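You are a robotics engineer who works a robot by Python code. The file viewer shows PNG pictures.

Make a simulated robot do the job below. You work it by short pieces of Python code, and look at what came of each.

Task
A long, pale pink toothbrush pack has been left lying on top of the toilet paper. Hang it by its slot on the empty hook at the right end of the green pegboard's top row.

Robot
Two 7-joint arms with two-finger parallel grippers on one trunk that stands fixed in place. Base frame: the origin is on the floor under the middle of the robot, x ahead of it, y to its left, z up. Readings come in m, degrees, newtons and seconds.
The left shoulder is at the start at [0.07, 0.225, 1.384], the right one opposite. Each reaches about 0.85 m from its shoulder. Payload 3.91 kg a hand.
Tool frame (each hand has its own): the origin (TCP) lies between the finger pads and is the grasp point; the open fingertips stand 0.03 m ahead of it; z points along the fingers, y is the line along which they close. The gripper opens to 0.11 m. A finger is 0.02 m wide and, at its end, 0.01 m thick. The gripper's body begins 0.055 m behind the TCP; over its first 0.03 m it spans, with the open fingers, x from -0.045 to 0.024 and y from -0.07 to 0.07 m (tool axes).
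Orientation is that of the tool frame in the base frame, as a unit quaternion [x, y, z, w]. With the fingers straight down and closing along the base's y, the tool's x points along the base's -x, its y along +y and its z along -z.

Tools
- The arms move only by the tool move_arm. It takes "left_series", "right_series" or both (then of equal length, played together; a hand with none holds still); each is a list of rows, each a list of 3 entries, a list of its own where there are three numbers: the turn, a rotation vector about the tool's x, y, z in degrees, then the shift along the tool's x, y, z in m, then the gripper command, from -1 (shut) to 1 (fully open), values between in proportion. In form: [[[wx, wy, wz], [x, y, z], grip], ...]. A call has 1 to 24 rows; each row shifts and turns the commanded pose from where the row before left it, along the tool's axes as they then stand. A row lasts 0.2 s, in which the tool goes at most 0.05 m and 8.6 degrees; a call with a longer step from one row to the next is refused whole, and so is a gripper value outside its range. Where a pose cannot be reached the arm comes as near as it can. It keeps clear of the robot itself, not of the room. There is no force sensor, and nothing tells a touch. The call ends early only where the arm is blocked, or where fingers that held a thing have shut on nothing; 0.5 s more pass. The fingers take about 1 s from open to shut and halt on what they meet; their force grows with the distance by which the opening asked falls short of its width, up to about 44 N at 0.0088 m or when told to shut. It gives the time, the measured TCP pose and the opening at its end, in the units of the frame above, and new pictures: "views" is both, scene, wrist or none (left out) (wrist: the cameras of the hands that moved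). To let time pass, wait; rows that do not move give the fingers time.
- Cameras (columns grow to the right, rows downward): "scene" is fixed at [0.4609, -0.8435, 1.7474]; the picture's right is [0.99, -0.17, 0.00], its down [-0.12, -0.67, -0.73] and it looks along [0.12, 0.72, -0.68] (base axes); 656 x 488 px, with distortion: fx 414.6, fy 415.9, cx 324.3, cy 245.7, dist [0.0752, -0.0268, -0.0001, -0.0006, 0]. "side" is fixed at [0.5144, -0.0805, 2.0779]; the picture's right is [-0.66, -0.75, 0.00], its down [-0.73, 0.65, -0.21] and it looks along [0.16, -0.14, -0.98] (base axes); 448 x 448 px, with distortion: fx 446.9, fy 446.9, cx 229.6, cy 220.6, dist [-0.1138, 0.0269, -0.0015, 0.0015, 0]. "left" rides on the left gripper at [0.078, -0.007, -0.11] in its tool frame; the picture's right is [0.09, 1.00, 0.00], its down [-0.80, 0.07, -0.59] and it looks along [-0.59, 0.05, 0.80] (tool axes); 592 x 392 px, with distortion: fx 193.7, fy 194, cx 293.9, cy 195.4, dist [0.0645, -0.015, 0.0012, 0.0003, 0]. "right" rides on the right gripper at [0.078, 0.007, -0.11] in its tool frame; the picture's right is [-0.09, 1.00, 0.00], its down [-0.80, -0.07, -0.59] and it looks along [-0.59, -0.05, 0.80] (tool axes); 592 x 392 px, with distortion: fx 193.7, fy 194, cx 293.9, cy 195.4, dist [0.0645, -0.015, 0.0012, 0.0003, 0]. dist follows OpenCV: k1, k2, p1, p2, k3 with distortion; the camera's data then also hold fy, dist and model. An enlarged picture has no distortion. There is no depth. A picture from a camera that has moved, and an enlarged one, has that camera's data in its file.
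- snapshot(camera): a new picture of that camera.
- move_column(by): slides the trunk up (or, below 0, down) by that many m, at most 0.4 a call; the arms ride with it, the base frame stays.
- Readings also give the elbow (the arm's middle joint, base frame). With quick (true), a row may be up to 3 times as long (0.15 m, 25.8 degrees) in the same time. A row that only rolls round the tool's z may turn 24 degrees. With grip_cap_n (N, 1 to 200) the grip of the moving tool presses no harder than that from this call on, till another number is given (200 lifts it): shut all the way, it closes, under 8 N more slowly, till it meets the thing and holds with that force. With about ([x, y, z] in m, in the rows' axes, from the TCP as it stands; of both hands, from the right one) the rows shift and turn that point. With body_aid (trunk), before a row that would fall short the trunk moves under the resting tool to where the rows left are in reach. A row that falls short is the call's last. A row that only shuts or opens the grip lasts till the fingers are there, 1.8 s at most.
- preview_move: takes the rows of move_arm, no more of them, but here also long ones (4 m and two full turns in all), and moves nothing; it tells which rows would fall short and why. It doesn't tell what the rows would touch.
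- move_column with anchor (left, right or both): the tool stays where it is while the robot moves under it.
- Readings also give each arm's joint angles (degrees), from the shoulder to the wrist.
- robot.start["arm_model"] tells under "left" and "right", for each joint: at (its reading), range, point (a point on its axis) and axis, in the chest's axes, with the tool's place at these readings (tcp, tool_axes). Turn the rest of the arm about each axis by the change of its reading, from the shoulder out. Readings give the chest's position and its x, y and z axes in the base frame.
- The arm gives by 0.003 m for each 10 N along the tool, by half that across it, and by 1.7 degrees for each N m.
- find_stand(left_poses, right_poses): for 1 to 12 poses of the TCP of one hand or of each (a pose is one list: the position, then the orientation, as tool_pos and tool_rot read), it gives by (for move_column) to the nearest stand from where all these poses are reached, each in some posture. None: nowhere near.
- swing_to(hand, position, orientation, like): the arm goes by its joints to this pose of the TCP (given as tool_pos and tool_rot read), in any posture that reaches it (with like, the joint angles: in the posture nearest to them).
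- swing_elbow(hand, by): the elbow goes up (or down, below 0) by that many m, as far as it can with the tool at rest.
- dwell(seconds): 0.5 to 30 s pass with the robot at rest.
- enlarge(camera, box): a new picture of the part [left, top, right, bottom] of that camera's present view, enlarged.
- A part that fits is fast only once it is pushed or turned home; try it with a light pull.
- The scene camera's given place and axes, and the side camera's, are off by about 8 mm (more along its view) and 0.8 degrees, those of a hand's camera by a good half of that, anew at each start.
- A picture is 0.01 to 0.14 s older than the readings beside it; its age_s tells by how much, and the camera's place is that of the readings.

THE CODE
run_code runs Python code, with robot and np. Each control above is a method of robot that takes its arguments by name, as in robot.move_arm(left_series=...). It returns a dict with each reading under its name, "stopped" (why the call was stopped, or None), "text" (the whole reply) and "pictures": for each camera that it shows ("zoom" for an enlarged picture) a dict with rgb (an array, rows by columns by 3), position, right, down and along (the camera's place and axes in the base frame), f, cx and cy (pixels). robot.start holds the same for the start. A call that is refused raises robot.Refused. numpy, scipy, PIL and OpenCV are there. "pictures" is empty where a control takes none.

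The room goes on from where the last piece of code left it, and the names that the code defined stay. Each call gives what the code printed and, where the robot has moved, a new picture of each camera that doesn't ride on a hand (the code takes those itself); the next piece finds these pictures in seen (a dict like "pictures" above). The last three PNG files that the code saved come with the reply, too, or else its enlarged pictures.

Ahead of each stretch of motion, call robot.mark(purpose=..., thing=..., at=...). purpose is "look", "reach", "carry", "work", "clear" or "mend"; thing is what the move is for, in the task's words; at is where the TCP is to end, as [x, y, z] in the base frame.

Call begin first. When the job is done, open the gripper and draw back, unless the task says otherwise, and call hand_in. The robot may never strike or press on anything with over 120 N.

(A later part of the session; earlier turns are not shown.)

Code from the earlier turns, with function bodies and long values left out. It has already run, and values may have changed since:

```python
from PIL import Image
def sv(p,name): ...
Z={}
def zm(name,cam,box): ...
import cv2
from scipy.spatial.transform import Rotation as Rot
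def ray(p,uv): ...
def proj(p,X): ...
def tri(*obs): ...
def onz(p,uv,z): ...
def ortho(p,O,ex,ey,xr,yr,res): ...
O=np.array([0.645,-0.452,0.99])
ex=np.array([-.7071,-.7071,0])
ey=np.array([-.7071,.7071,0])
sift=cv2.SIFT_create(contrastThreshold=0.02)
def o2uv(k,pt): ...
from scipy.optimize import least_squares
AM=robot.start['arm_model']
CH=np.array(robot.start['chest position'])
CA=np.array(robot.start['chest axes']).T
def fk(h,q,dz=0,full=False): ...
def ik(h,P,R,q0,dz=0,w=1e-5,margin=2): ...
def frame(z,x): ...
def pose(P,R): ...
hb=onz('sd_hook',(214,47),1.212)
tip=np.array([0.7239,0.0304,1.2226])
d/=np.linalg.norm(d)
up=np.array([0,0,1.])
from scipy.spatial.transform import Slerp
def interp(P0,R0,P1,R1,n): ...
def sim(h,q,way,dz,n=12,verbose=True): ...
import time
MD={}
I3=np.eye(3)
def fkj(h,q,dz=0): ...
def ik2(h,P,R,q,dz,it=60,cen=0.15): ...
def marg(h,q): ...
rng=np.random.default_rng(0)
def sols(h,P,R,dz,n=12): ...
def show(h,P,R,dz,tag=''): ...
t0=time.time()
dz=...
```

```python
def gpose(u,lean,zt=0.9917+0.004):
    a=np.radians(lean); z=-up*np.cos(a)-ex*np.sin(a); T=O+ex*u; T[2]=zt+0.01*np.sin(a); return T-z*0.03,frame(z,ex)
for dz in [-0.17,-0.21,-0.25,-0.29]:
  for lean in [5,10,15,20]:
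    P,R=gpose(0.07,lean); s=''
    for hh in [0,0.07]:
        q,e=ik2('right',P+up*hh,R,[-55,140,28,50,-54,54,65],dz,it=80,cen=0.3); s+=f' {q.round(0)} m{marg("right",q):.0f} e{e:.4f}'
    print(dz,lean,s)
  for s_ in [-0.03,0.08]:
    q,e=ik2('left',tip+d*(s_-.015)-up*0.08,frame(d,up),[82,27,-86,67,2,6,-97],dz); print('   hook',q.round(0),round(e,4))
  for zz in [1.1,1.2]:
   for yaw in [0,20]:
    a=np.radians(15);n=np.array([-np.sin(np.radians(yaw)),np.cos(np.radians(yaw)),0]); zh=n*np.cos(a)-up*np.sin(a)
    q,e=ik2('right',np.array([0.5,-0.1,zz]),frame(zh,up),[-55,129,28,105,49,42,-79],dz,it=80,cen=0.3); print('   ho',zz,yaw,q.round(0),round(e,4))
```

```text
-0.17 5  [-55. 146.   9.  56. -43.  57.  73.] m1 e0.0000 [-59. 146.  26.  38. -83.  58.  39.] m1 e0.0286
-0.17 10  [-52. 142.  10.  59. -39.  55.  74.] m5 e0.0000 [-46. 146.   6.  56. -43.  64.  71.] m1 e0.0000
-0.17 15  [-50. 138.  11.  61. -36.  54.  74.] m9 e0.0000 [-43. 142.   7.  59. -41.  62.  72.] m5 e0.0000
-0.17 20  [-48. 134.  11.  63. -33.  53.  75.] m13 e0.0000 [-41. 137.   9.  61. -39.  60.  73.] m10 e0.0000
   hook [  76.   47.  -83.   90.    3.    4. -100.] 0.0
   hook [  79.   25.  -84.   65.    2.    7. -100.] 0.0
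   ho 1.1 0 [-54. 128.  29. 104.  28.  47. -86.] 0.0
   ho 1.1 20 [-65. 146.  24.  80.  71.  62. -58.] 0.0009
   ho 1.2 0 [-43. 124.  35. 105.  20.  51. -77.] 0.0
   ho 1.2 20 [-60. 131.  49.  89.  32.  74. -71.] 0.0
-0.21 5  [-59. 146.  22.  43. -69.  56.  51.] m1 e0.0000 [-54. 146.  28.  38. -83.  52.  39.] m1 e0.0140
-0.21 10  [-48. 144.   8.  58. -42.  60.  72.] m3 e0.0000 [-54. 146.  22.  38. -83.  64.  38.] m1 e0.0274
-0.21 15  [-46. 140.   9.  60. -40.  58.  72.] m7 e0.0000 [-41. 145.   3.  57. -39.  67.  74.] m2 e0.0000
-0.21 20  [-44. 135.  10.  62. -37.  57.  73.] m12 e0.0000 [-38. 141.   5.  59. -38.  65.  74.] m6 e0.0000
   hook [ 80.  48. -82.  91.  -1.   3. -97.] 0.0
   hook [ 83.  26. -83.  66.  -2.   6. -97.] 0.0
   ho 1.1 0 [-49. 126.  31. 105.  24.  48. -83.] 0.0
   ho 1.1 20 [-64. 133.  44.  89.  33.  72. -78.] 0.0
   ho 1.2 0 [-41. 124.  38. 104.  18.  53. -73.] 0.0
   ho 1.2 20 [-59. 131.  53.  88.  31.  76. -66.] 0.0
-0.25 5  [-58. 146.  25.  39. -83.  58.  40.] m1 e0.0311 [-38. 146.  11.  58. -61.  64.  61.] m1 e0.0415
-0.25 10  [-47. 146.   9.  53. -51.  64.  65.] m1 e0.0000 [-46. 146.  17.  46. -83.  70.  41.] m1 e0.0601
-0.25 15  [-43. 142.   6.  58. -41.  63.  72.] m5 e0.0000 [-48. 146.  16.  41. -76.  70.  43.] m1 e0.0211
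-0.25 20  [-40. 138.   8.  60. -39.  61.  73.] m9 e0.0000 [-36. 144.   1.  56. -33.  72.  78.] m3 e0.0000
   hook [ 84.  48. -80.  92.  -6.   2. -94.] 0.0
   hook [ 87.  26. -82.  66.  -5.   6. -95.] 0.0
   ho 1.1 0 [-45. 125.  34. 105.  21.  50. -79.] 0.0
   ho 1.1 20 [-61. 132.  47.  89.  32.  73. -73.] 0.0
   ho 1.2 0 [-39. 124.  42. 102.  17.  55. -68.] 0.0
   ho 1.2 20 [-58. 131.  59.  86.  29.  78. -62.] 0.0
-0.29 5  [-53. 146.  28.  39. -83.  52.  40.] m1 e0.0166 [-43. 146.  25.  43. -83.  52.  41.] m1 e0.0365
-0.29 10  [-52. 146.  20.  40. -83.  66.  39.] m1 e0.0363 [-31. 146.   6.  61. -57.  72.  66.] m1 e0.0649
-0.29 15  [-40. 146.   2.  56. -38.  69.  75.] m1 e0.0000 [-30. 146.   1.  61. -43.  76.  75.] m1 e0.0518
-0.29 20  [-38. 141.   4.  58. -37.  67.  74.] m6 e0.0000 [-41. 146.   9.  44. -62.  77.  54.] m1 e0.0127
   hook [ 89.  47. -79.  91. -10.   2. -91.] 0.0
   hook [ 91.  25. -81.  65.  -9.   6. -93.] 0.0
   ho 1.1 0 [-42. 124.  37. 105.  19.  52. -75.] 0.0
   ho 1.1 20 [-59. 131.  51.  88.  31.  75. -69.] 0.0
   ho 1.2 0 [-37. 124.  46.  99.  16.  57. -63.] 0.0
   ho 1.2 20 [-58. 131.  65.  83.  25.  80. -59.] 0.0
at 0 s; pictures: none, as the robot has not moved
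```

```python
for dz in [-0.05,-0.09,-0.13]:
  for lean in [8,12,16]:
    P,R=gpose(0.07,lean); s=''
    for hh in [0,0.06]:
        q,e=ik2('right',P+up*hh,R,[-55,140,10,60,-40,54,75],dz,it=80,cen=0.3); s+=f' {q.round(0)} m{marg("right",q):.0f} e{e:.4f}'
    print(dz,lean,s)
def mkrows(P,R,poses,grips):
    rows=[]
    if np.isscalar(grips): grips=[grips]*len(poses)
    for (p,r),g in zip(poses,grips):
        rows.append([[float(v) for v in np.degrees(Rot.from_matrix(R.T@r).as_rotvec())],[float(v) for v in R.T@(p-P)],float(g)]); P,R=p,r
    return rows
def cur(h,S): return np.array(S[h+'_tool_pos'],float),Rot.from_quat(S[h+'_tool_rot']).as_matrix()
def jpath(h,q0,q1,dz,n): return [fkj(h,q0+(q1-q0)*t,dz)[:2] for t in np.linspace(0,1,n+1)[1:]]
dz=-0.12; lean=12; a=np.radians(lean-2.2)
P,R=gpose(0.07,lean)
qg,e=ik2('right',P+up*0.05,R,[-55,140,10,60,-40,54,75],dz,cen=0.3)
n=np.array([0,1.,0]); Rh=frame(n*np.cos(a)-up*np.sin(a),up); Ph=np.array([0.52,-0.10,1.19])
qh,e=ik2('right',Ph,Rh,[-55,129,28,105,29,42,-79],dz,cen=0.3); print(qg.round(0),qh.round(0),e)
P0,R0=cur('right',robot.start); P0=P0+up*dz
path=[(P+up*0.06,R),(P,R),(P+up*0.05,R)]+jpath('right',qg,qh,dz,10)
for p,r in path: print(p,r[:,2],r[:,0],'pack bottom',p+r@np.array([-0.18,0,0.05]))
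print(robot.preview_move(right_series=mkrows(P0,R0,path,1))['text'])
Pl=np.array([0.52,0.0,1.14]); Rl=frame(-n,up)
ql,e=ik2('left',Pl,Rl,[83,50,-89,109,-1,31,-97],dz); print(ql.round(0))
P0,R0=cur('left',robot.start); P0=P0+up*dz
path=jpath('left',MD['left']['at'],ql,dz,14)+[(Pl-n*0.08,Rl),(tip-d*0.04-up*0.075,frame(d,up)),(tip+d*0.07-up*0.085,frame(d,up))]
for p,r in path: print(p,r[:,2],r[:,0])
print(robot.preview_move(left_series=mkrows(P0,R0,path,1))['text'])
```

```text
-0.05 8  [-65. 146.  -2.  59.  -6.  49.  98.] m1 e0.0018 [-59. 142.  10.  59. -33.  51.  78.] m5 e0.0000
-0.05 12  [-65. 141.   5.  59. -13.  48.  90.] m1 e0.0000 [-57. 139.  10.  61. -30.  50.  79.] m8 e0.0000
-0.05 16  [-65. 136.   9.  60. -15.  47.  86.] m1 e0.0000 [-56. 136.  11.  62. -27.  50.  79.] m10 e0.0000
-0.09 8  [-61. 142.  10.  58. -29.  50.  80.] m5 e0.0000 [-55. 143.  10.  58. -38.  54.  75.] m4 e0.0000
-0.09 12  [-60. 139.  10.  60. -26.  49.  81.] m6 e0.0000 [-53. 139.  11.  60. -36.  53.  75.] m8 e0.0000
-0.09 16  [-59. 136.  10.  62. -23.  49.  81.] m7 e0.0000 [-51. 136.  11.  62. -33.  52.  76.] m11 e0.0000
-0.13 8  [-57. 142.  10.  59. -36.  53.  76.] m5 e0.0000 [-51. 145.   8.  57. -42.  58.  73.] m2 e0.0000
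-0.13 12  [-55. 139.  11.  61. -33.  52.  77.] m8 e0.0000 [-49. 141.   9.  59. -40.  57.  73.] m6 e0.0000
-0.13 16  [-53. 136.  11.  62. -30.  51.  77.] m11 e0.0000 [-47. 138.  10.  61. -38.  56.  73.] m9 e0.0000
[-51. 140.  10.  60. -38.  55.  74.] [-56. 129.  32.  99.  36.  49. -77.] 5.33167196845001e-16
[ 0.5911 -0.5059  1.0871] [ 0.147   0.147  -0.9781] [-0.6917 -0.6917 -0.2079] pack bottom [ 0.7229 -0.3741  1.0756]
[ 0.5911 -0.5059  1.0271] [ 0.147   0.147  -0.9781] [-0.6917 -0.6917 -0.2079] pack bottom [ 0.7229 -0.3741  1.0156]
[ 0.5911 -0.5059  1.0771] [ 0.147   0.147  -0.9781] [-0.6917 -0.6917 -0.2079] pack bottom [ 0.7229 -0.3741  1.0656]
[ 0.6022 -0.4659  1.0636] [ 0.1736  0.2417 -0.9547] [-0.3533 -0.8896 -0.2895] pack bottom [ 0.6745 -0.2937  1.068 ]
[ 0.6099 -0.4227  1.0553] [ 0.1935  0.3425 -0.9194] [ 0.0393 -0.9391 -0.3415] pack bottom [ 0.6125 -0.2365  1.0708]
[ 0.6138 -0.3772  1.0526] [ 0.2052  0.4466 -0.8709] [ 0.422  -0.8433 -0.3329] pack bottom [ 0.5481 -0.203   1.069 ]
[ 0.6135 -0.3306  1.0558] [ 0.2076  0.5508 -0.8084] [ 0.7345 -0.6336 -0.2431] pack bottom [ 0.4917 -0.189   1.0592]
[ 0.6089 -0.2843  1.0651] [ 0.1997  0.6518 -0.7316] [ 0.9297 -0.3619 -0.0687] pack bottom [ 0.4515 -0.1866  1.0409]
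[ 0.5997 -0.2396  1.0803] [ 0.1809  0.746  -0.641 ] [ 0.9809 -0.0891  0.1731] pack bottom [ 0.4322 -0.1862  1.0171]
[ 0.586  -0.1976  1.1011] [ 0.1511  0.8297 -0.5375] [0.8852 0.1285 0.4472] pack bottom [ 0.4342 -0.1793  0.9937]
[ 0.568  -0.1597  1.1268] [ 0.1105  0.8994 -0.4229] [0.6626 0.2505 0.7059] pack bottom [ 0.4542 -0.1598  0.9786]
[ 0.5459 -0.1268  1.1568] [ 0.0598  0.9522 -0.2995] [0.3513 0.2608 0.8992] pack bottom [ 0.4856 -0.1262  0.9799]
[ 0.52 -0.1   1.19] [-0.      0.9854 -0.1702] [-0.      0.1702  0.9854] pack bottom [ 0.52   -0.0814  1.0041]
every row is in reach
[  74.   50.  -89.   98.   -1.   43. -106.]
[0.5066 0.0632 1.2187] [-0.039  -0.1016 -0.9941] [-0.9201  0.3917 -0.004 ]
[0.5084 0.0453 1.1951] [-0.0824 -0.2057 -0.9752] [-0.7038  0.7048 -0.0892]
[0.5081 0.0277 1.1751] [-0.1242 -0.3107 -0.9424] [-0.3989  0.8853 -0.2393]
[0.5067 0.011  1.1589] [-0.1619 -0.4145 -0.8956] [-0.0574  0.91   -0.4108]
[ 0.5046 -0.0041  1.1465] [-0.1932 -0.515  -0.8352] [ 0.2743  0.7889 -0.5499]
[ 0.5027 -0.0172  1.1376] [-0.2159 -0.61   -0.7624] [ 0.5615  0.5612 -0.6081]
[ 0.5014 -0.0276  1.1321] [-0.2283 -0.6977 -0.6791] [ 0.7818  0.2844 -0.555 ]
[ 0.5011 -0.0348  1.1293] [-0.2291 -0.7763 -0.5873] [ 0.9222  0.0201 -0.3863]
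[ 0.502  -0.0385  1.1287] [-0.2178 -0.8444 -0.4896] [ 0.9759 -0.1799 -0.1238]
[ 0.504  -0.0385  1.1298] [-0.1943 -0.9007 -0.3886] [ 0.9395 -0.2848  0.1904]
[ 0.5072 -0.0346  1.1319] [-0.1594 -0.9446 -0.2869] [ 0.8133 -0.2904  0.5043]
[ 0.5112 -0.0268  1.1345] [-0.1142 -0.9758 -0.1869] [ 0.603  -0.2176  0.7676]
[ 0.5156 -0.0152  1.1373] [-0.0604 -0.9941 -0.0907] [ 0.3234 -0.1054  0.9404]
[ 0.52 -0.    1.14] [ 0. -1.  0.] [-0.  0.  1.]
[ 0.52 -0.08  1.14] [-0. -1. -0.] [0. 0. 1.]
[0.6961 0.0592 1.1476] [ 0.6938 -0.7202  0.    ] [0. 0. 1.]
[ 0.7725 -0.02    1.1376] [ 0.6938 -0.7202  0.    ] [0. 0. 1.]
every row is in reach
at 0 s; pictures: scene, side
```

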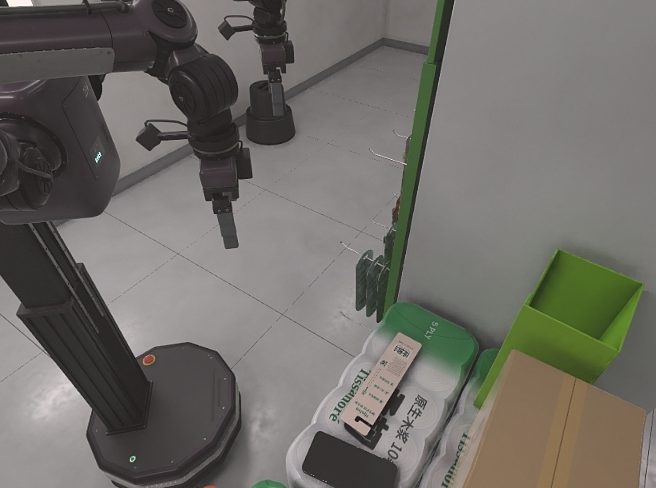

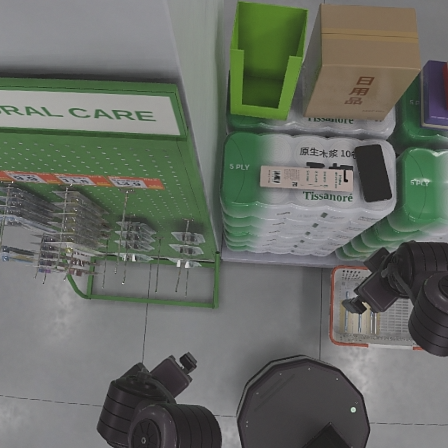

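```python
Z['side0']=robot.start['pictures']['side'];Z['scene0']=robot.start['pictures']['scene']
def loc(X): return np.array([(X-O)@ex,(X-O)@ey,X[2]])
X,e=tri(('side0',(418,183)),('right0',(139,134))); print('5ply',X,loc(X),e)
print('edge',loc(onz('side0',(396,190),X[2])))
X,e=tri(('side0',(322,57)),('scene0',(512,350))); print('box',X,loc(X),e)
X,e=tri(('side0',(305,114)),('left0',(52,193))); print('box',X,loc(X),e)
zm('t1','side',[290,0,448,240]); zm('t2','right',[40,60,260,330])
print(proj(Z['sc_rf'],[cur('right',robot.start)[0]+cur('right',robot.start)[1]@np.array(v) for v in ([.01,-.065,.03],[-.01,-.065,.03])]))
print(proj(Z['sc_lg'],[cur('left',robot.start)[0]+cur('left',robot.start)[1]@np.array(v) for v in ([.01,-.065,.03],[-.01,-.065,.03])]))
```

```text
5ply [ 0.4473 -0.6648  0.9895] [ 0.2903 -0.0107  0.9895] [0.004 0.004]
edge [0.2356 0.0112 0.9895]
box [ 0.7756 -0.5707  1.2542] [-0.0084 -0.1763  1.2542] [0.0086 0.0086]
box [ 0.7843 -0.5469  1.0318] [-0.0314 -0.1656  1.0318] [0.0206 0.0206]
[[276.7583 410.6521]
 [362.8287 400.7732]]
[[275.6262 446.1417]
 [313.5196 443.2726]]
at 0 s; pictures: t1.png, t2.png
```

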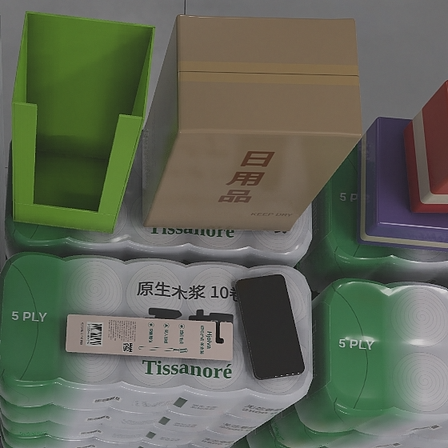

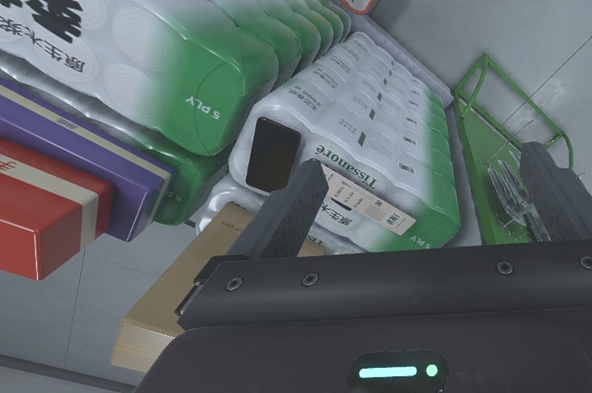

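```python
def resample(dense,vmax=0.04,wmax=8.0,n=None,ramp=2.0):
    P=np.array([p for p,r in dense]); Rs=Rot.from_matrix([r for p,r in dense])
    ds=np.maximum(np.linalg.norm(np.diff(P,axis=0),axis=1)/vmax,np.degrees((Rs[:-1].inv()*Rs[1:]).magnitude())/wmax)+1e-9
    s=np.r_[0,np.cumsum(ds)]
    def prof(n): k=np.arange(n)+0.5; return np.minimum(1,np.minimum(k+.3,n-k+.3)/ramp)
    m=1
    while prof(m).sum()<s[-1]: m+=1
    if n: m=max(m,n)
    t=np.minimum(np.cumsum(prof(m))/prof(m).sum()*s[-1],s[-1]); sl=Slerp(s,Rs)
    return [(np.array([np.interp(x,s,P[:,i]) for i in range(3)]),sl(x).as_matrix()) for x in t]
Pg,Rg=gpose(0.07,12); Ppre=Pg+up*0.04
robot.mark(purpose='reach',thing='pale pink toothbrush pack',at=Pg.tolist())
S=robot.move_column(by=-0.12); print(S['text'])
P0,R0=cur('right',S)
sl=Slerp([0,1],Rot.from_matrix([R0,Rg])); C=Ppre-Rg[:,2]*0.07
dense=[((1-t)**2*P0+2*t*(1-t)*C+t*t*Ppre,sl(min(1,t/0.8)).as_matrix()) for t in np.linspace(0,1,60)]
ps=resample(dense); rows=mkrows(P0,R0,ps,np.linspace(1,0.5,len(ps)))
pv=robot.preview_move(right_series=rows)['text']; print(len(rows),pv)
if 'every row' in pv:
    S=robot.move_arm(right_series=rows); print(S['text']); print(Ppre)
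    p=robot.snapshot(camera='right')['pictures']['right']; Z['right1']=p; Image.fromarray(p['rgb']).resize((1184,784),Image.LANCZOS).save('right1.png')
    zm('sc_pre','scene',[300,325,450,440]); zm('sd_pre','side',[255,125,375,245])
```

```text
t: 2.0
left_tool_pos: [0.5056, 0.0797, 1.2426]
left_tool_rot: [0.0, 1.0, 0.0, -0.001]
left_gripper_width: 0.1101
left_joint angles: [140.3, 11.8, -121.1, 80.3, -83.8, 50.7, 147.4]
left_elbow: [0.2685, 0.2719, 1.4866]
right_tool_pos: [0.3953, -0.2949, 1.2189]
right_tool_rot: [-0.001, 1.0, 0.002, 0.0]
right_gripper_width: 0.1099
right_joint angles: [-6.1, 139.4, 25.4, 116.5, -74.3, 49.1, 138.2]
right_elbow: [0.113, -0.4129, 1.4968]
trunk travel left (down, up): [-0.759, 0.181]
chest position: [0.0045, -0.0013, 1.2653]
chest axes: [[1.0, 0.0, -0.0032], [0.0, 1.0, 0.001], [0.0032, -0.001, 1.0]]
11 every row is in reach
t: 5.8
left_tool_pos: [0.5061, 0.0802, 1.2435]
left_tool_rot: [0.0, 1.0, 0.0, -0.001]
left_gripper_width: 0.1101
left_joint angles: [140.4, 12.1, -121.0, 80.7, -83.8, 50.5, 147.6]
left_elbow: [0.2668, 0.2711, 1.4883]
right_tool_pos: [0.5894, -0.506, 1.0681]
right_tool_rot: [-0.381, 0.919, 0.039, 0.096]
right_gripper_width: 0.0821
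right_joint angles: [-51.6, 138.2, 13.9, 60.2, -43.2, 52.1, 69.9]
right_elbow: [0.2588, -0.4223, 1.3898]
right joints allow a turn about the tool's z of: [120.0, -270.0]
trunk travel left (down, up): [-0.759, 0.181]
chest position: [0.0064, -0.0022, 1.2639]
chest axes: [[1.0, 0.0, -0.0045], [0.0, 1.0, 0.0017], [0.0045, -0.0017, 1.0]]
[ 0.5911 -0.5059  1.0671]
at 6 s; pictures: scene, side, right1.png, sc_pre.png, sd_pre.png
```

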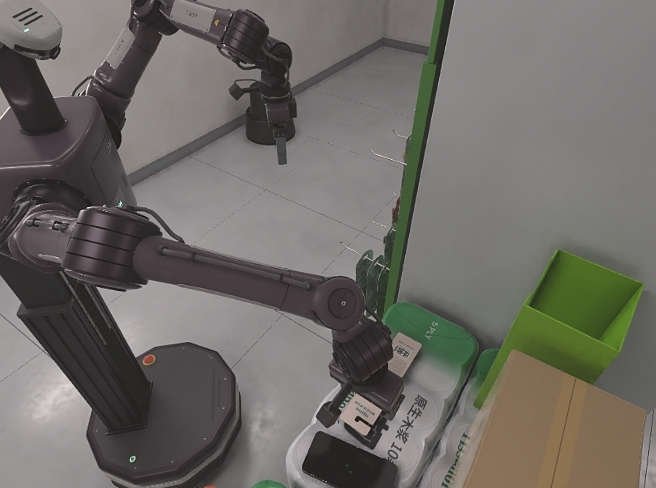

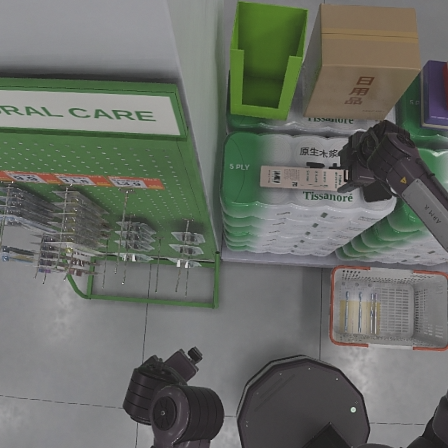

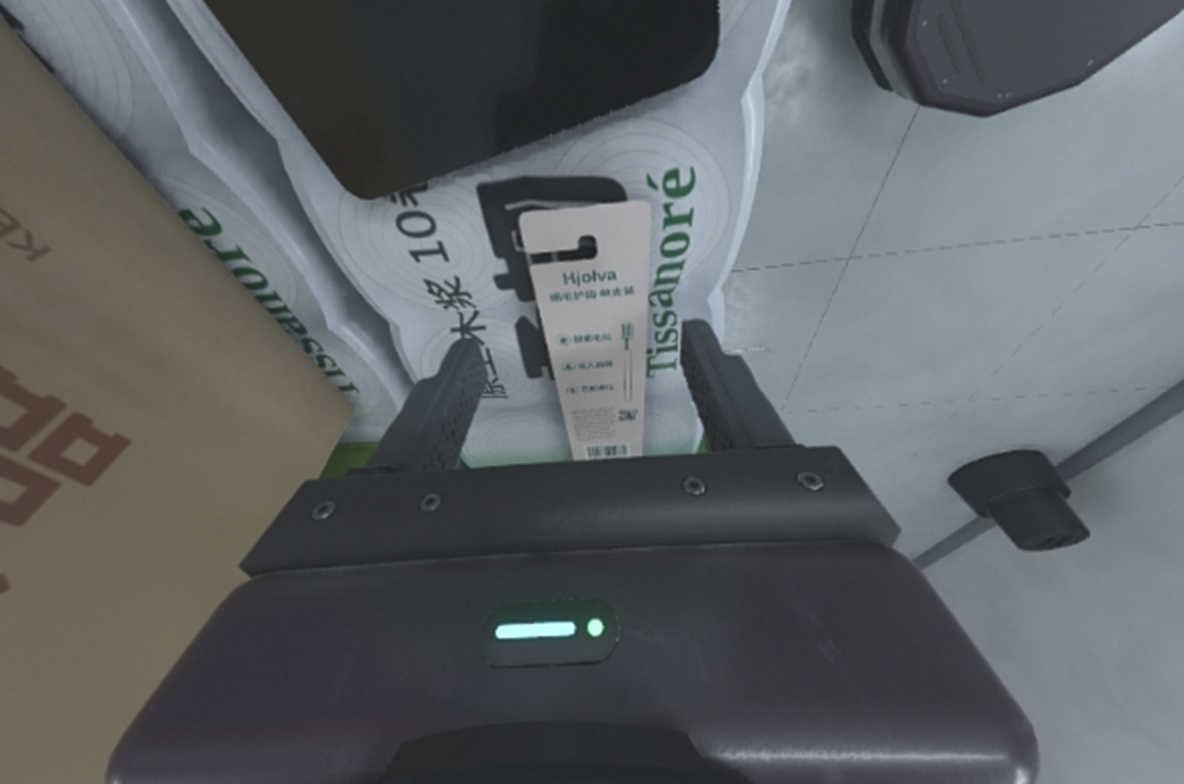

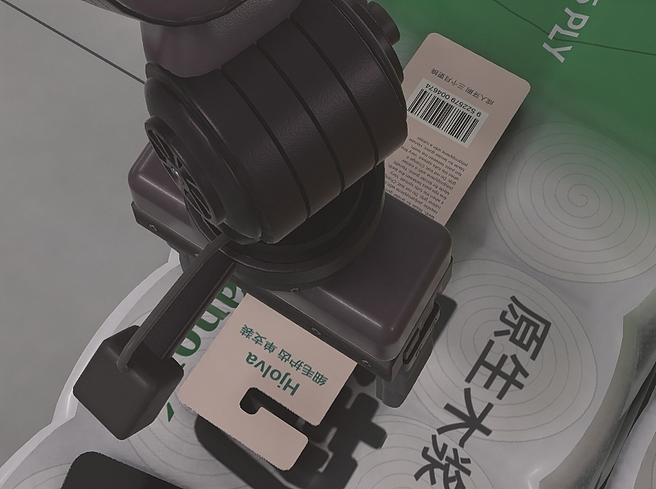

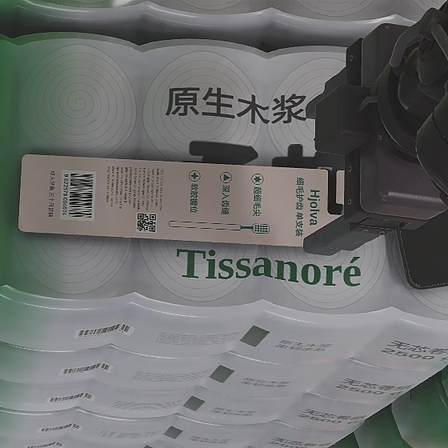

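```python
S1=S
p=zm('r1z','right',[170,70,410,230])
zm('r1f','right',[215,140,375,240])
zm('r1s','right',[245,90,345,155])
def match(k1,k2,zz=0.995,res=0.0005,xr=(-.18,.18),yr=(-.12,.1),tol=80):
    Oz=np.array([O[0],O[1],zz]); kp={}
    for k in (k1,k2):
        kp[k]=sift.detectAndCompute(cv2.cvtColor(ortho(Z[k],Oz,ex,ey,xr,yr,res),cv2.COLOR_RGB2GRAY),None)
    f=lambda k,pt: proj(Z[k],Oz+(pt[0]*res+xr[0])*ex+(pt[1]*res+yr[0])*ey)[0]
    out={}
    for a,b in cv2.BFMatcher().knnMatch(kp[k1][1],kp[k2][1],k=2):
        p1=kp[k1][0][a.queryIdx].pt;p2=kp[k2][0][a.trainIdx].pt
        if a.distance<0.7*b.distance and np.hypot(p1[0]-p2[0],p1[1]-p2[1])<tol: out[a.queryIdx]=(f(k1,p1),f(k2,p2))
    return out
MM={k:match('sd_pack',k) for k in ['sc_pack','r1z','r_pack','l_pack']}
ids=[i for i in MM['sc_pack'] if i in MM['r1z']]
X=np.array([tri(('sd_pack',MM['sc_pack'][i][0]),('sc_pack',MM['sc_pack'][i][1]))[0] for i in ids]); uv=np.array([MM['r1z'][i][1] for i in ids])
c0=O+ex*0.07
def f(x): return (proj(p,Rot.from_rotvec(x[3:]).apply(X-c0)+c0+x[:3])-uv).ravel()
s=least_squares(f,np.zeros(6),loss='cauchy',f_scale=1); print(len(ids),'shift',s.x[:3],s.x[:3]@ex,s.x[:3]@ey,np.degrees(s.x[3:]),np.median(abs(s.fun)))
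P,R=cur('right',S); w=S['right_gripper_width']/2
print(proj(Z['r1f'],[P+R@np.array(v) for v in ([.01,-w,.03],[-.01,-w,.03],[.01,w,.03],[-.01,w,.03])]))
```

```text
82 shift [ 0.0063  0.0078 -0.0125] -0.009966420033730996 0.0010613264645818207 [ 0.6114 -0.1436  0.2338] 0.20381246015776355
[[104.9518  97.0914]
 [125.8605 175.2812]
 [493.6382  65.9555]
 [486.7182 148.4819]]
at 6 s; pictures: r1z.png, r1f.png, r1s.png
```

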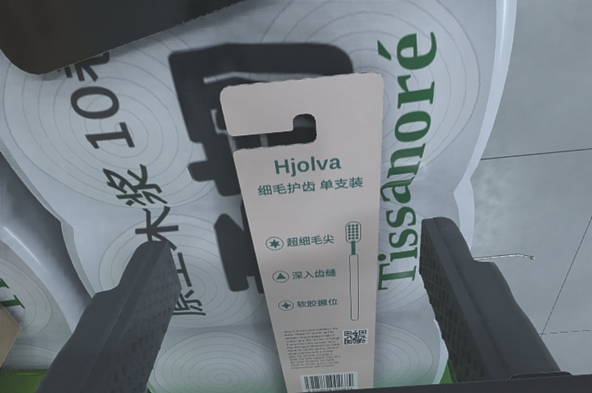

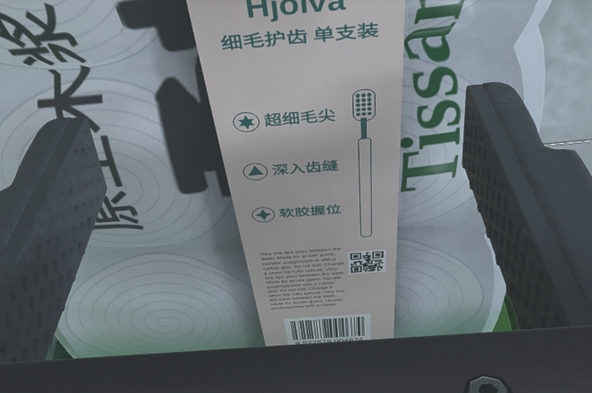

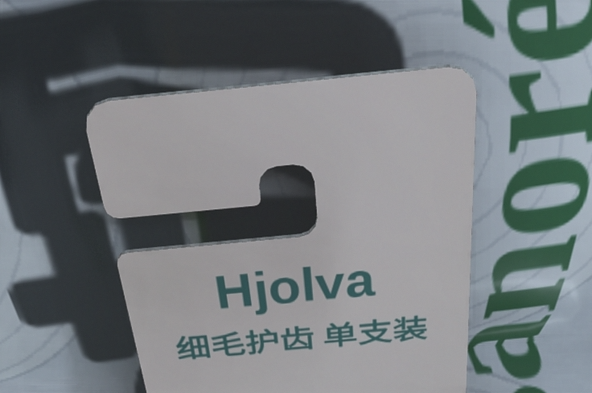

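```python
def overlay(name,pts,out,scale=2):
    im=cv2.resize(Z[name]['rgb'],None,fx=scale,fy=scale,interpolation=cv2.INTER_CUBIC)
    im=(255*(im/255.)**0.6).astype(np.uint8)
    if len(pts):
      for i,uv in enumerate(proj(Z[name],pts)):
        c=tuple(int(round((v+.5)*scale-.5)) for v in uv); cv2.circle(im,c,3,(255,0,0),-1); cv2.putText(im,str(i),(c[0]+4,c[1]-4),0,0.5,(255,255,0),1)
    Image.fromarray(im).save(out)
def tips(h,S):
    P,R=cur(h,S); w=S[h+'_gripper_width']/2
    return np.array([P+R@np.array([x,s*(w+t),.03]) for s in (-1,1) for t in (0,.009) for x in (.01,-.01)])
zm('sc_pf','scene',[355,378,435,438]); zm('sd_pf','side',[315,145,385,215]); zm('l1f','left',[200,130,400,262])
overlay('sc_pf',tips('right',S),'a.png');overlay('sd_pf',tips('right',S),'b.png');overlay('l1f',tips('left',S),'c.png')
```

```text
at 6 s; pictures: a.png, b.png, c.png
```

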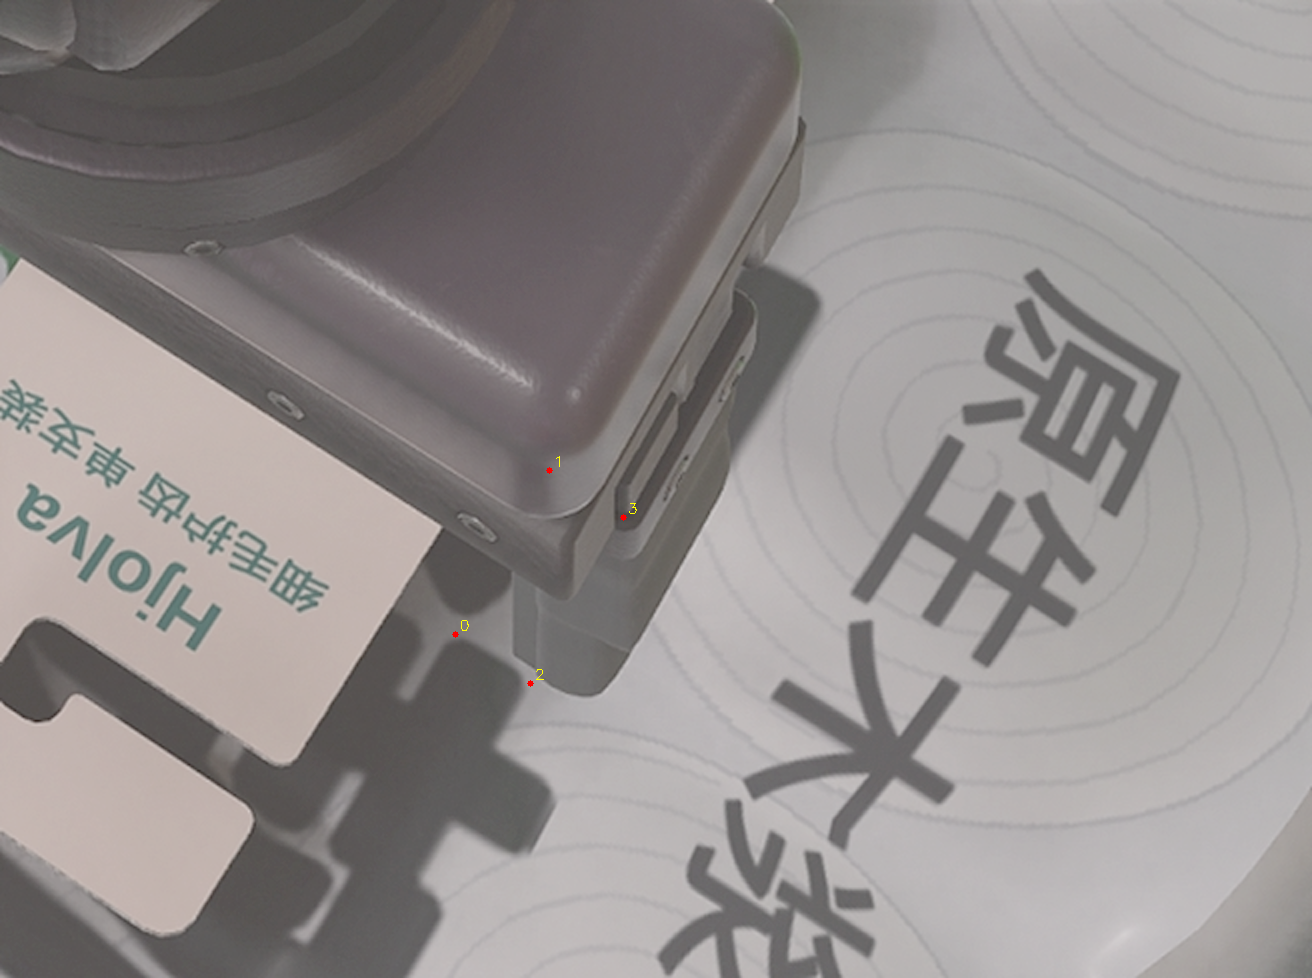

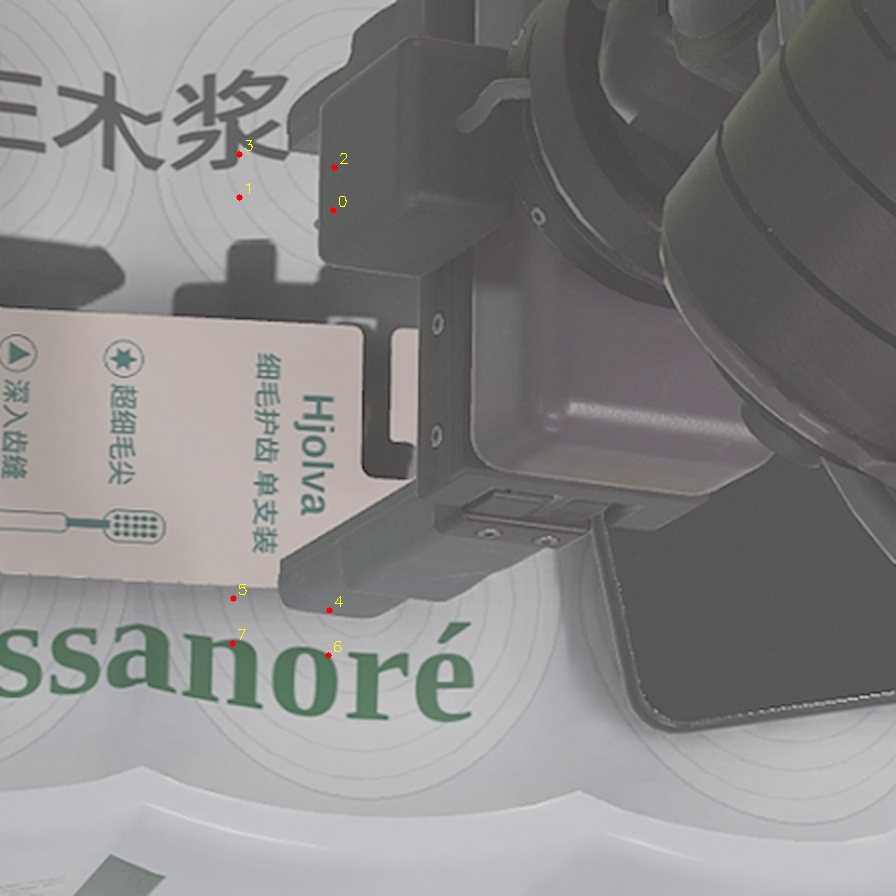

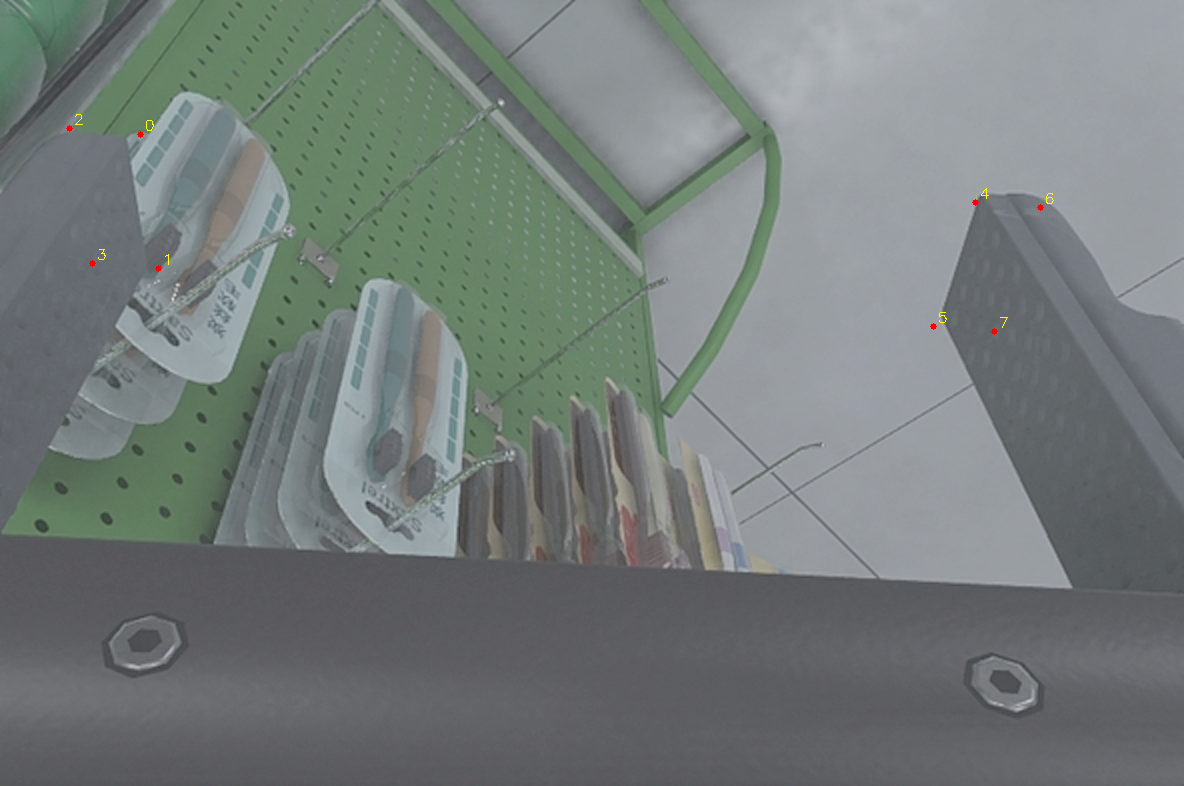

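```python
CAM={}
def camof(k):
    if k in CAM: return CAM[k]
    return 0 if k.startswith('sc') else 1 if k.startswith(('sd','side')) else 2 if k.startswith('l') else 3
def corr(k,x=None):
    x=CX if x is None else x
    p=dict(Z[k]); c=x[6*camof(k):6*camof(k)+6]; B=np.c_[p['right'],p['down'],p['along']]
    p['position']=p['position']+B@c[:3]; B=B@cv2.Rodrigues(c[3:])[0]; p['right'],p['down'],p['along']=B.T; return p
h2=lambda u,v:((u+.5)/2-.5,(v+.5)/2-.5)
tr=tips('right',S1); tl=tips('left',S1); tr0=tips('right',robot.start); tl0=tips('left',robot.start)
KN=[('sc_pf',tr[0],h2(513,655)),('sd_pf',tr[1],h2(288,151)),('sd_pf',tr[5],h2(281,560)),
 ('l1f',tl[0],h2(124,135)),('l1f',tl[1],h2(145,268)),('l1f',tl[4],h2(981,196)),('l1f',tl[5],h2(943,323)),
 ('r1f',tr[0],(85,116)),('r1f',tr[1],(108,193)),('r1f',tr[4],(470,82)),('r1f',tr[5],(463,165)),
 ('sc_rf',tr0[2],(294,418)),('sc_rf',tr0[3],(385,408)),('sc_lg',tl0[2],(280,448)),('sc_lg',tl0[3],(320,444))]
SCW=[('right1',cur('right',S1),i,h2(*uv)) for i,uv in enumerate([(322,511),(430,502),(694,486),(811,481)])]+[('left0',cur('left',robot.start),i,h2(*uv)) for i,uv in enumerate([(319,472),(448,477),(739,491),(857,497)])]+[('sc_pf',cur('right',S1),0,h2(475,527)),('sc_pf',cur('right',S1),1,h2(285,405))]
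FREE=[[('sd_hook',(166,358)),('sc_hook',(131,219))],
 [('l1f',h2(289,231)),('sc_board',(229,290)),('sd_hook',(404,430))],[('l1f',h2(511,455)),('sc_board',(286,240)),('sd_hook',(198,400))],
 [('l1f',h2(501,103)),('sd_hook',(326,434))],[('l1f',h2(665,280)),('sd_hook',(116,419))],[('l1f',h2(821,445)),('sc_board',(335,188))]]
allid=[i for i in MM['sc_pack'] if sum(i in MM[k] for k in MM)>=3]
for i in allid[::max(1,len(allid)//35)]:
    FREE.append([('sd_pack',MM['sc_pack'][i][0])]+[(k,MM[k][i][1]) for k in MM if i in MM[k]])
def resid(x):
    C={}
    def g(k):
        if k not in C: C[k]=corr(k,x)
        return C[k]
    def e(k,X,uv,sig):
        p=g(k); return (proj(p,X)[0]-uv)/p['f']*((X-p['position'])@p['along'])/sig
    r=[]
    for k,X,uv in KN: r+=list(e(k,X,uv,0.001 if camof(k)<2 else 0.0007))
    for k,(P,R),i,uv in SCW: r+=list(e(k,P+R@np.array([x[24],[-x[26],-x[27],x[27],x[26]][i],x[25]]),uv,0.0007 if camof(k)<2 else 0.0003))
    for o in FREE:
        X=tri(*[(g(k),uv) for k,uv in o])[0]
        for k,uv in o: r+=list(e(k,X,uv,0.001))
    return np.array(r)
sig=np.r_[np.tile([.005,.005,.009,.009,.009,.009],2),np.tile([.003,.003,.005,.005,.005,.005],2),.002,.02,.02,.02]
x0=np.r_[np.zeros(24),.023,-.062,.05,.027]
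def fun(x): r=resid(x); return np.r_[r/(1+r*r/4)**.25,(x-x0)/sig]
s=least_squares(fun,x0,x_scale=sig,max_nfev=25); CX=s.x
print(CX[:24].reshape(4,6)*[1000,1000,1000,57.3,57.3,57.3],CX[24:]); print(resid(CX)[:80].round(1))
def T(*o): return tri(*[(corr(k),uv) for k,uv in o])
PT={}
for n,o in dict(bot_far=[('sd_pack',(23,175)),('sc_pack',(490,82))],bot_near=[('sd_pack',(21,264)),('sc_pack',(388,30))],
  top_near=[('sd_slot',(355,310)),('sc_slot',(108,245)),('r1s',(476,66))],top_far=[('sd_slot',(355,154)),('sc_slot',(296,372)),('r1s',(83,102))],
  notch=[('sd_slot',(312,231)),('sc_slot',(231,259)),('r1s',(287,187))],
  tip=[('sd_hook',(166,358)),('sc_hook',(131,219))],bend=[('sd_hook',(173,328)),('sc_hook',(167,254))]).items():
    PT[n],e=T(*o); print(n,PT[n],loc(PT[n]),e)
X=np.array([loc(T(('sd_pack',a),('sc_pack',b))[0]) for a,b in MM['sc_pack'].values()])
yc=(loc(PT['top_near'])[1]+loc(PT['top_far'])[1])/2
q=X[(abs(X[:,1]-yc)>.03)&(abs(X[:,1]-yc)<.075)&(abs(X[:,0]-.06)<.04)]; print('paper',np.percentile(q[:,2],[10,50,90]))
```

```text
[[-4.2579 -3.4298  1.2659 -0.1353  0.0151  0.1522]
 [-3.3385  2.2637  3.4079 -0.3264 -0.2583 -0.0734]
 [ 0.4914 -0.2722  3.4496  0.0254 -0.5533  0.6827]
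 [ 5.511  -2.1959 -3.8067  0.3889 -0.1931  0.1657]] [ 0.0227 -0.0629  0.0458  0.0252]
[ -1.2  -0.5   0.1   0.1   0.1  -1.    2.1   0.3   2.3   1.    1.8  -0.4
   1.2  -0.1   0.6  -0.1   0.2  -0.7  -1.6   0.8  -0.8  -0.3  -0.3  -0.1
  -1.4  -0.1   0.7  -0.4  -0.4   0.1   0.1  -0.2  -0.4   0.4   0.2   0.1
   0.4  -0.2  -0.3  -0.   -0.1  -0.3  -0.6  -0.3  -0.6   0.5  -0.2  -0.
  -0.4   0.1   0.    0.    0.1   0.    0.2  -0.9   0.6  -0.6   0.3  -0.5
  -0.4  -0.9   0.4  -0.6  -0.3  -0.1  -0.3  -0.1  -0.2   0.    0.5   0.2
   0.4  -0.4   7.3  40.5 -29.2  30.   -0.2   0.2]
bot_far [ 0.7477 -0.379   0.9889] [-0.1243 -0.021   0.9889] [0. 0.]
bot_near [ 0.7071 -0.3406  0.9887] [-0.1227  0.0348  0.9887] [0.0002 0.0002]
top_near [ 0.5422 -0.5064  0.9959] [0.1112 0.0342 0.9959] [0.0006 0.0007 0.0006]
top_far [ 0.5814 -0.5455  0.9957] [ 0.1111 -0.0211  0.9957] [0.0002 0.0002 0.0004]
notch [ 0.572  -0.5152  0.9958] [0.0963 0.0069 0.9958] [0.0006 0.0005 0.0006]
tip [0.7236 0.0405 1.2172] [-0.4038  0.2927  1.2172] [0.0001 0.0001]
bend [0.7356 0.0299 1.2072] [-0.4048  0.2767  1.2072] [0.0001 0.0001]
paper [0.9758 0.9774 0.981 ]
at 6 s; pictures: none, as the robot has not moved
```

```python
FREE[1]=FREE[1][:2]
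KN0=list(KN)
ydir=[-cur('right',S1)[1][:,1],-cur('right',S1)[1][:,1],cur('right',S1)[1][:,1]]+[s_*cur('left',S1)[1][:,1] for s_ in (-1,-1,1,1)]+[s_*cur('right',S1)[1][:,1] for s_ in (-1,-1,1,1)]+[np.zeros(3)]*4
for off in [0,0.0008]:
    KN=[(k,X+y*off,uv) for (k,X,uv),y in zip(KN0,ydir)]
    s=least_squares(fun,CX,x_scale=sig,max_nfev=15); CX=s.x; print(off,s.cost)
    print(CX[:24].reshape(4,6)*[1000,1000,1000,57.3,57.3,57.3],CX[24:]); print(resid(CX)[:80].round(1))
    for n,o in dict(bot_far=[('sd_pack',(23,175)),('sc_pack',(490,82))],bot_near=[('sd_pack',(21,264)),('sc_pack',(388,30))],
      top_near=[('sd_slot',(355,310)),('sc_slot',(108,245)),('r1s',(476,66))],top_far=[('sd_slot',(355,154)),('sc_slot',(296,372)),('r1s',(83,102))],
      notch=[('sd_slot',(312,231)),('sc_slot',(231,259)),('r1s',(287,187))],
      tip=[('sd_hook',(166,358)),('sc_hook',(131,219))],bend=[('sd_hook',(173,328)),('sc_hook',(167,254))]).items():
        PT[n],e=T(*o); print(n,PT[n],loc(PT[n]),e)
    X=np.array([loc(T(('sd_pack',a),('sc_pack',b))[0]) for a,b in MM['sc_pack'].values()])
    q=X[(abs(X[:,1]-yc)>.03)&(abs(X[:,1]-yc)<.075)&(abs(X[:,0]-.06)<.04)]; print('paper',np.percentile(q[:,2],[10,50,90]))
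print(q[np.argsort(q[:,0])][::3])
```

```text
0 222.93835516249374
[[-4.4095 -3.5193  1.27   -0.1416  0.0258  0.1507]
 [-3.9999  2.44    2.7272 -0.3242 -0.2337 -0.0821]
 [ 0.4798 -0.2627  3.3659  0.0242 -0.5449  0.6846]
 [ 5.4987 -2.1813 -3.8878  0.392  -0.1874  0.1657]] [ 0.0227 -0.0629  0.0458  0.0252]
[ -1.2  -0.5   0.1   0.2   0.2  -1.    2.1   0.3   2.3   1.    1.8  -0.4
   1.1  -0.2   0.6  -0.1   0.3  -0.7  -1.6   0.8  -0.8  -0.3  -0.2  -0.1
  -1.4  -0.1   0.6  -0.5  -0.4   0.1   0.1  -0.2  -0.4   0.4   0.2   0.1
   0.4  -0.2  -0.3  -0.   -0.1  -0.3  -0.6  -0.3  -0.6   0.5  -0.2  -0.
  -0.4   0.1   0.    0.    0.1   0.   -0.2  -0.8   0.7  -0.5  -0.3  -1.
   0.4  -0.7  -0.2  -0.3  -0.2  -0.   -0.2  -0.    0.5   0.2   0.5  -0.4
   7.3  40.5 -29.2  30.   -0.2   0.2  -0.    0.4]
bot_far [ 0.7478 -0.3789  0.9887] [-0.1244 -0.021   0.9887] [0. 0.]
bot_near [ 0.7072 -0.3405  0.9885] [-0.1228  0.0348  0.9885] [0.0002 0.0002]
top_near [ 0.5422 -0.5064  0.9959] [0.1112 0.0342 0.9959] [0.0006 0.0007 0.0005]
top_far [ 0.5814 -0.5455  0.9957] [ 0.1111 -0.0211  0.9957] [0.0002 0.0002 0.0004]
notch [ 0.572  -0.5152  0.9958] [0.0963 0.0069 0.9958] [0.0006 0.0005 0.0006]
tip [0.7238 0.0411 1.2168] [-0.4043  0.2929  1.2168] [0.0001 0.0001]
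bend [0.7358 0.0304 1.2069] [-0.4053  0.2769  1.2069] [0.0001 0.0001]
paper [0.9757 0.9773 0.981 ]
0.0008 219.83005626227876
[[-4.5503 -3.6099  0.8899 -0.1479  0.0332  0.1568]
 [-4.0957  2.403   1.1857 -0.3269 -0.2313 -0.0784]
 [ 0.4436 -0.0889  2.189   0.0235 -0.4993  0.6859]
 [ 5.4584 -1.9908 -5.0958  0.4086 -0.1799  0.1563]] [ 0.0231 -0.0638  0.046   0.0253]
[ -0.5  -0.3  -0.2  -0.4  -0.2  -0.2   1.5   0.3   1.6   0.8   2.1  -0.2
   1.6  -0.2  -0.    0.   -0.4  -0.7  -0.9   0.8  -0.1  -0.5  -0.1  -0.1
  -1.3  -0.1   0.7  -0.3  -0.4   0.2   0.1  -0.2  -0.3   0.4   0.3   0.1
   0.4  -0.2  -0.3   0.   -0.   -0.3  -0.6  -0.3  -0.6   0.5  -0.2  -0.
  -0.5   0.    0.    0.    0.1   0.   -0.2  -0.8   0.7  -0.5  -0.2  -1.1
   0.4  -0.8  -0.1  -0.5  -0.2  -0.   -0.2   0.    0.4   0.2   0.4  -0.4
   7.3  40.4 -29.1  29.9  -0.1   0.2  -0.    0.3]
bot_far [ 0.7479 -0.379   0.9887] [-0.1243 -0.0212  0.9887] [0.0001 0.0001]
bot_near [ 0.7072 -0.3406  0.9885] [-0.1228  0.0347  0.9885] [0.0002 0.0002]
top_near [ 0.5419 -0.5067  0.996 ] [0.1116 0.0342 0.996 ] [0.0006 0.0008 0.0005]
top_far [ 0.5812 -0.5458  0.9959] [ 0.1114 -0.0212  0.9959] [0.0002 0.0001 0.0003]
notch [ 0.5718 -0.5155  0.9959] [0.0966 0.0068 0.9959] [0.0006 0.0005 0.0005]
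tip [0.724  0.0416 1.2166] [-0.4048  0.2931  1.2166] [0.0001 0.0001]
bend [0.736  0.0308 1.2066] [-0.4058  0.2771  1.2066] [0.0001 0.0001]
paper [0.9758 0.9774 0.9811]
[[ 0.0226  0.0529  0.9772]
 [ 0.0256  0.0504  0.9772]
 [ 0.0288  0.0527  0.9768]
 [ 0.032   0.0462  0.9768]
 [ 0.0323  0.049   1.0034]
 [ 0.037  -0.068   0.976 ]
 [ 0.0408 -0.0407  0.9767]
 [ 0.0553 -0.0655  1.0018]
 [ 0.0614 -0.0611  0.9767]
 [ 0.0632 -0.04    0.9761]
 [ 0.065   0.0504  0.9766]
 [ 0.0682 -0.0663  0.9777]
 [ 0.0775  0.053   0.9775]
 [ 0.08    0.0494  0.9659]
 [ 0.0814  0.0524  0.9777]
 [ 0.0817  0.0485  0.9814]
 [ 0.0849 -0.0392  0.9774]
 [ 0.0853  0.0531  0.9778]
 [ 0.0912  0.0524  0.9781]
 [ 0.0941  0.0459  0.9786]
 [ 0.0982  0.0449  0.9783]]
at 6 s; pictures: none, as the robot has not moved
```

```python
del FREE[5]
s=least_squares(fun,CX,x_scale=sig,max_nfev=15); CX=s.x; print(s.cost)
OB=dict(bot_far=[('sd_pack',(23,175)),('sc_pack',(490,82))],bot_near=[('sd_pack',(21,264)),('sc_pack',(388,30))],
      top_near=[('sd_slot',(355,310)),('sc_slot',(108,245)),('r1s',(476,66))],top_far=[('sd_slot',(355,154)),('sc_slot',(296,372)),('r1s',(83,102))],
      notch=[('sd_slot',(312,231)),('sc_slot',(231,259)),('r1s',(287,187))],
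      tip=[('sd_hook',(166,358)),('sc_hook',(131,219))],bend=[('sd_hook',(173,328)),('sc_hook',(167,254))])
for n,o in OB.items(): PT[n],e=T(*o); print(n,PT[n],loc(PT[n]),e)
tm=loc((PT['top_near']+PT['top_far'])/2)
assert abs(tm[2]-0.996)<0.002 and abs(tm[1]-0.0065)<0.002
Pg,Rg=gpose(tm[0]-0.045,12,zt=tm[2]-0.0153); Pg=Pg+ey*tm[1]
robot.mark(purpose='reach',thing='pale pink toothbrush pack',at=Pg.tolist())
P0,R0=cur('right',S)
ps=resample([(P0,R0),(Pg,Rg)],vmax=0.02)
rows=mkrows(P0,R0,ps,np.linspace(0.45,0.3,len(ps)))+[[[0,0,0],[0,0,0],-1]]
S=robot.move_arm(right_series=rows,grip_cap_n=15); print(S['text'],Pg)
S2=S
zm('r2z','right',[170,70,410,230]); zm('sd_g','side',[285,135,385,235]); zm('sc_g','scene',[300,325,450,440])
```

```text
112.04938797271039
bot_far [ 0.7481 -0.379   0.9888] [-0.1245 -0.0212  0.9888] [0. 0.]
bot_near [ 0.7074 -0.3406  0.9887] [-0.123   0.0346  0.9887] [0.0003 0.0003]
top_near [ 0.542  -0.5066  0.9961] [0.1115 0.0342 0.9961] [0.0006 0.0008 0.0005]
top_far [ 0.5812 -0.5457  0.996 ] [ 0.1114 -0.0212  0.996 ] [0.0002 0.0001 0.0003]
notch [ 0.5719 -0.5155  0.996 ] [0.0966 0.0068 0.996 ] [0.0006 0.0005 0.0005]
tip [0.7243 0.0416 1.2171] [-0.4051  0.2929  1.2171] [0. 0.]
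bend [0.7364 0.0309 1.2071] [-0.406   0.2769  1.2071] [0. 0.]
t: 9.7
left_tool_pos: [0.5062, 0.0803, 1.2434]
left_tool_rot: [0.0, 1.0, 0.0, -0.001]
left_gripper_width: 0.1101
left_joint angles: [140.4, 12.0, -121.0, 80.7, -83.8, 50.5, 147.6]
left_elbow: [0.2668, 0.2711, 1.4883]
right_tool_pos: [0.5905, -0.4998, 1.0124]
right_tool_rot: [-0.382, 0.918, 0.039, 0.097]
right_gripper_width: 0.055
right_joint angles: [-57.9, 135.9, 17.4, 61.5, -38.9, 46.5, 72.0]
right_elbow: [0.2635, -0.4301, 1.3659]
right joints allow a turn about the tool's z of: [110.0, -270.0]
trunk travel left (down, up): [-0.759, 0.181]
chest position: [0.0065, -0.0021, 1.2639]
chest axes: [[1.0, 0.0, -0.0045], [0.0, 1.0, 0.0016], [0.0045, -0.0016, 1.0]] [ 0.589  -0.4988  1.0122]
at 10 s; pictures: scene, side, r2z.png, sd_g.png, sc_g.png
```

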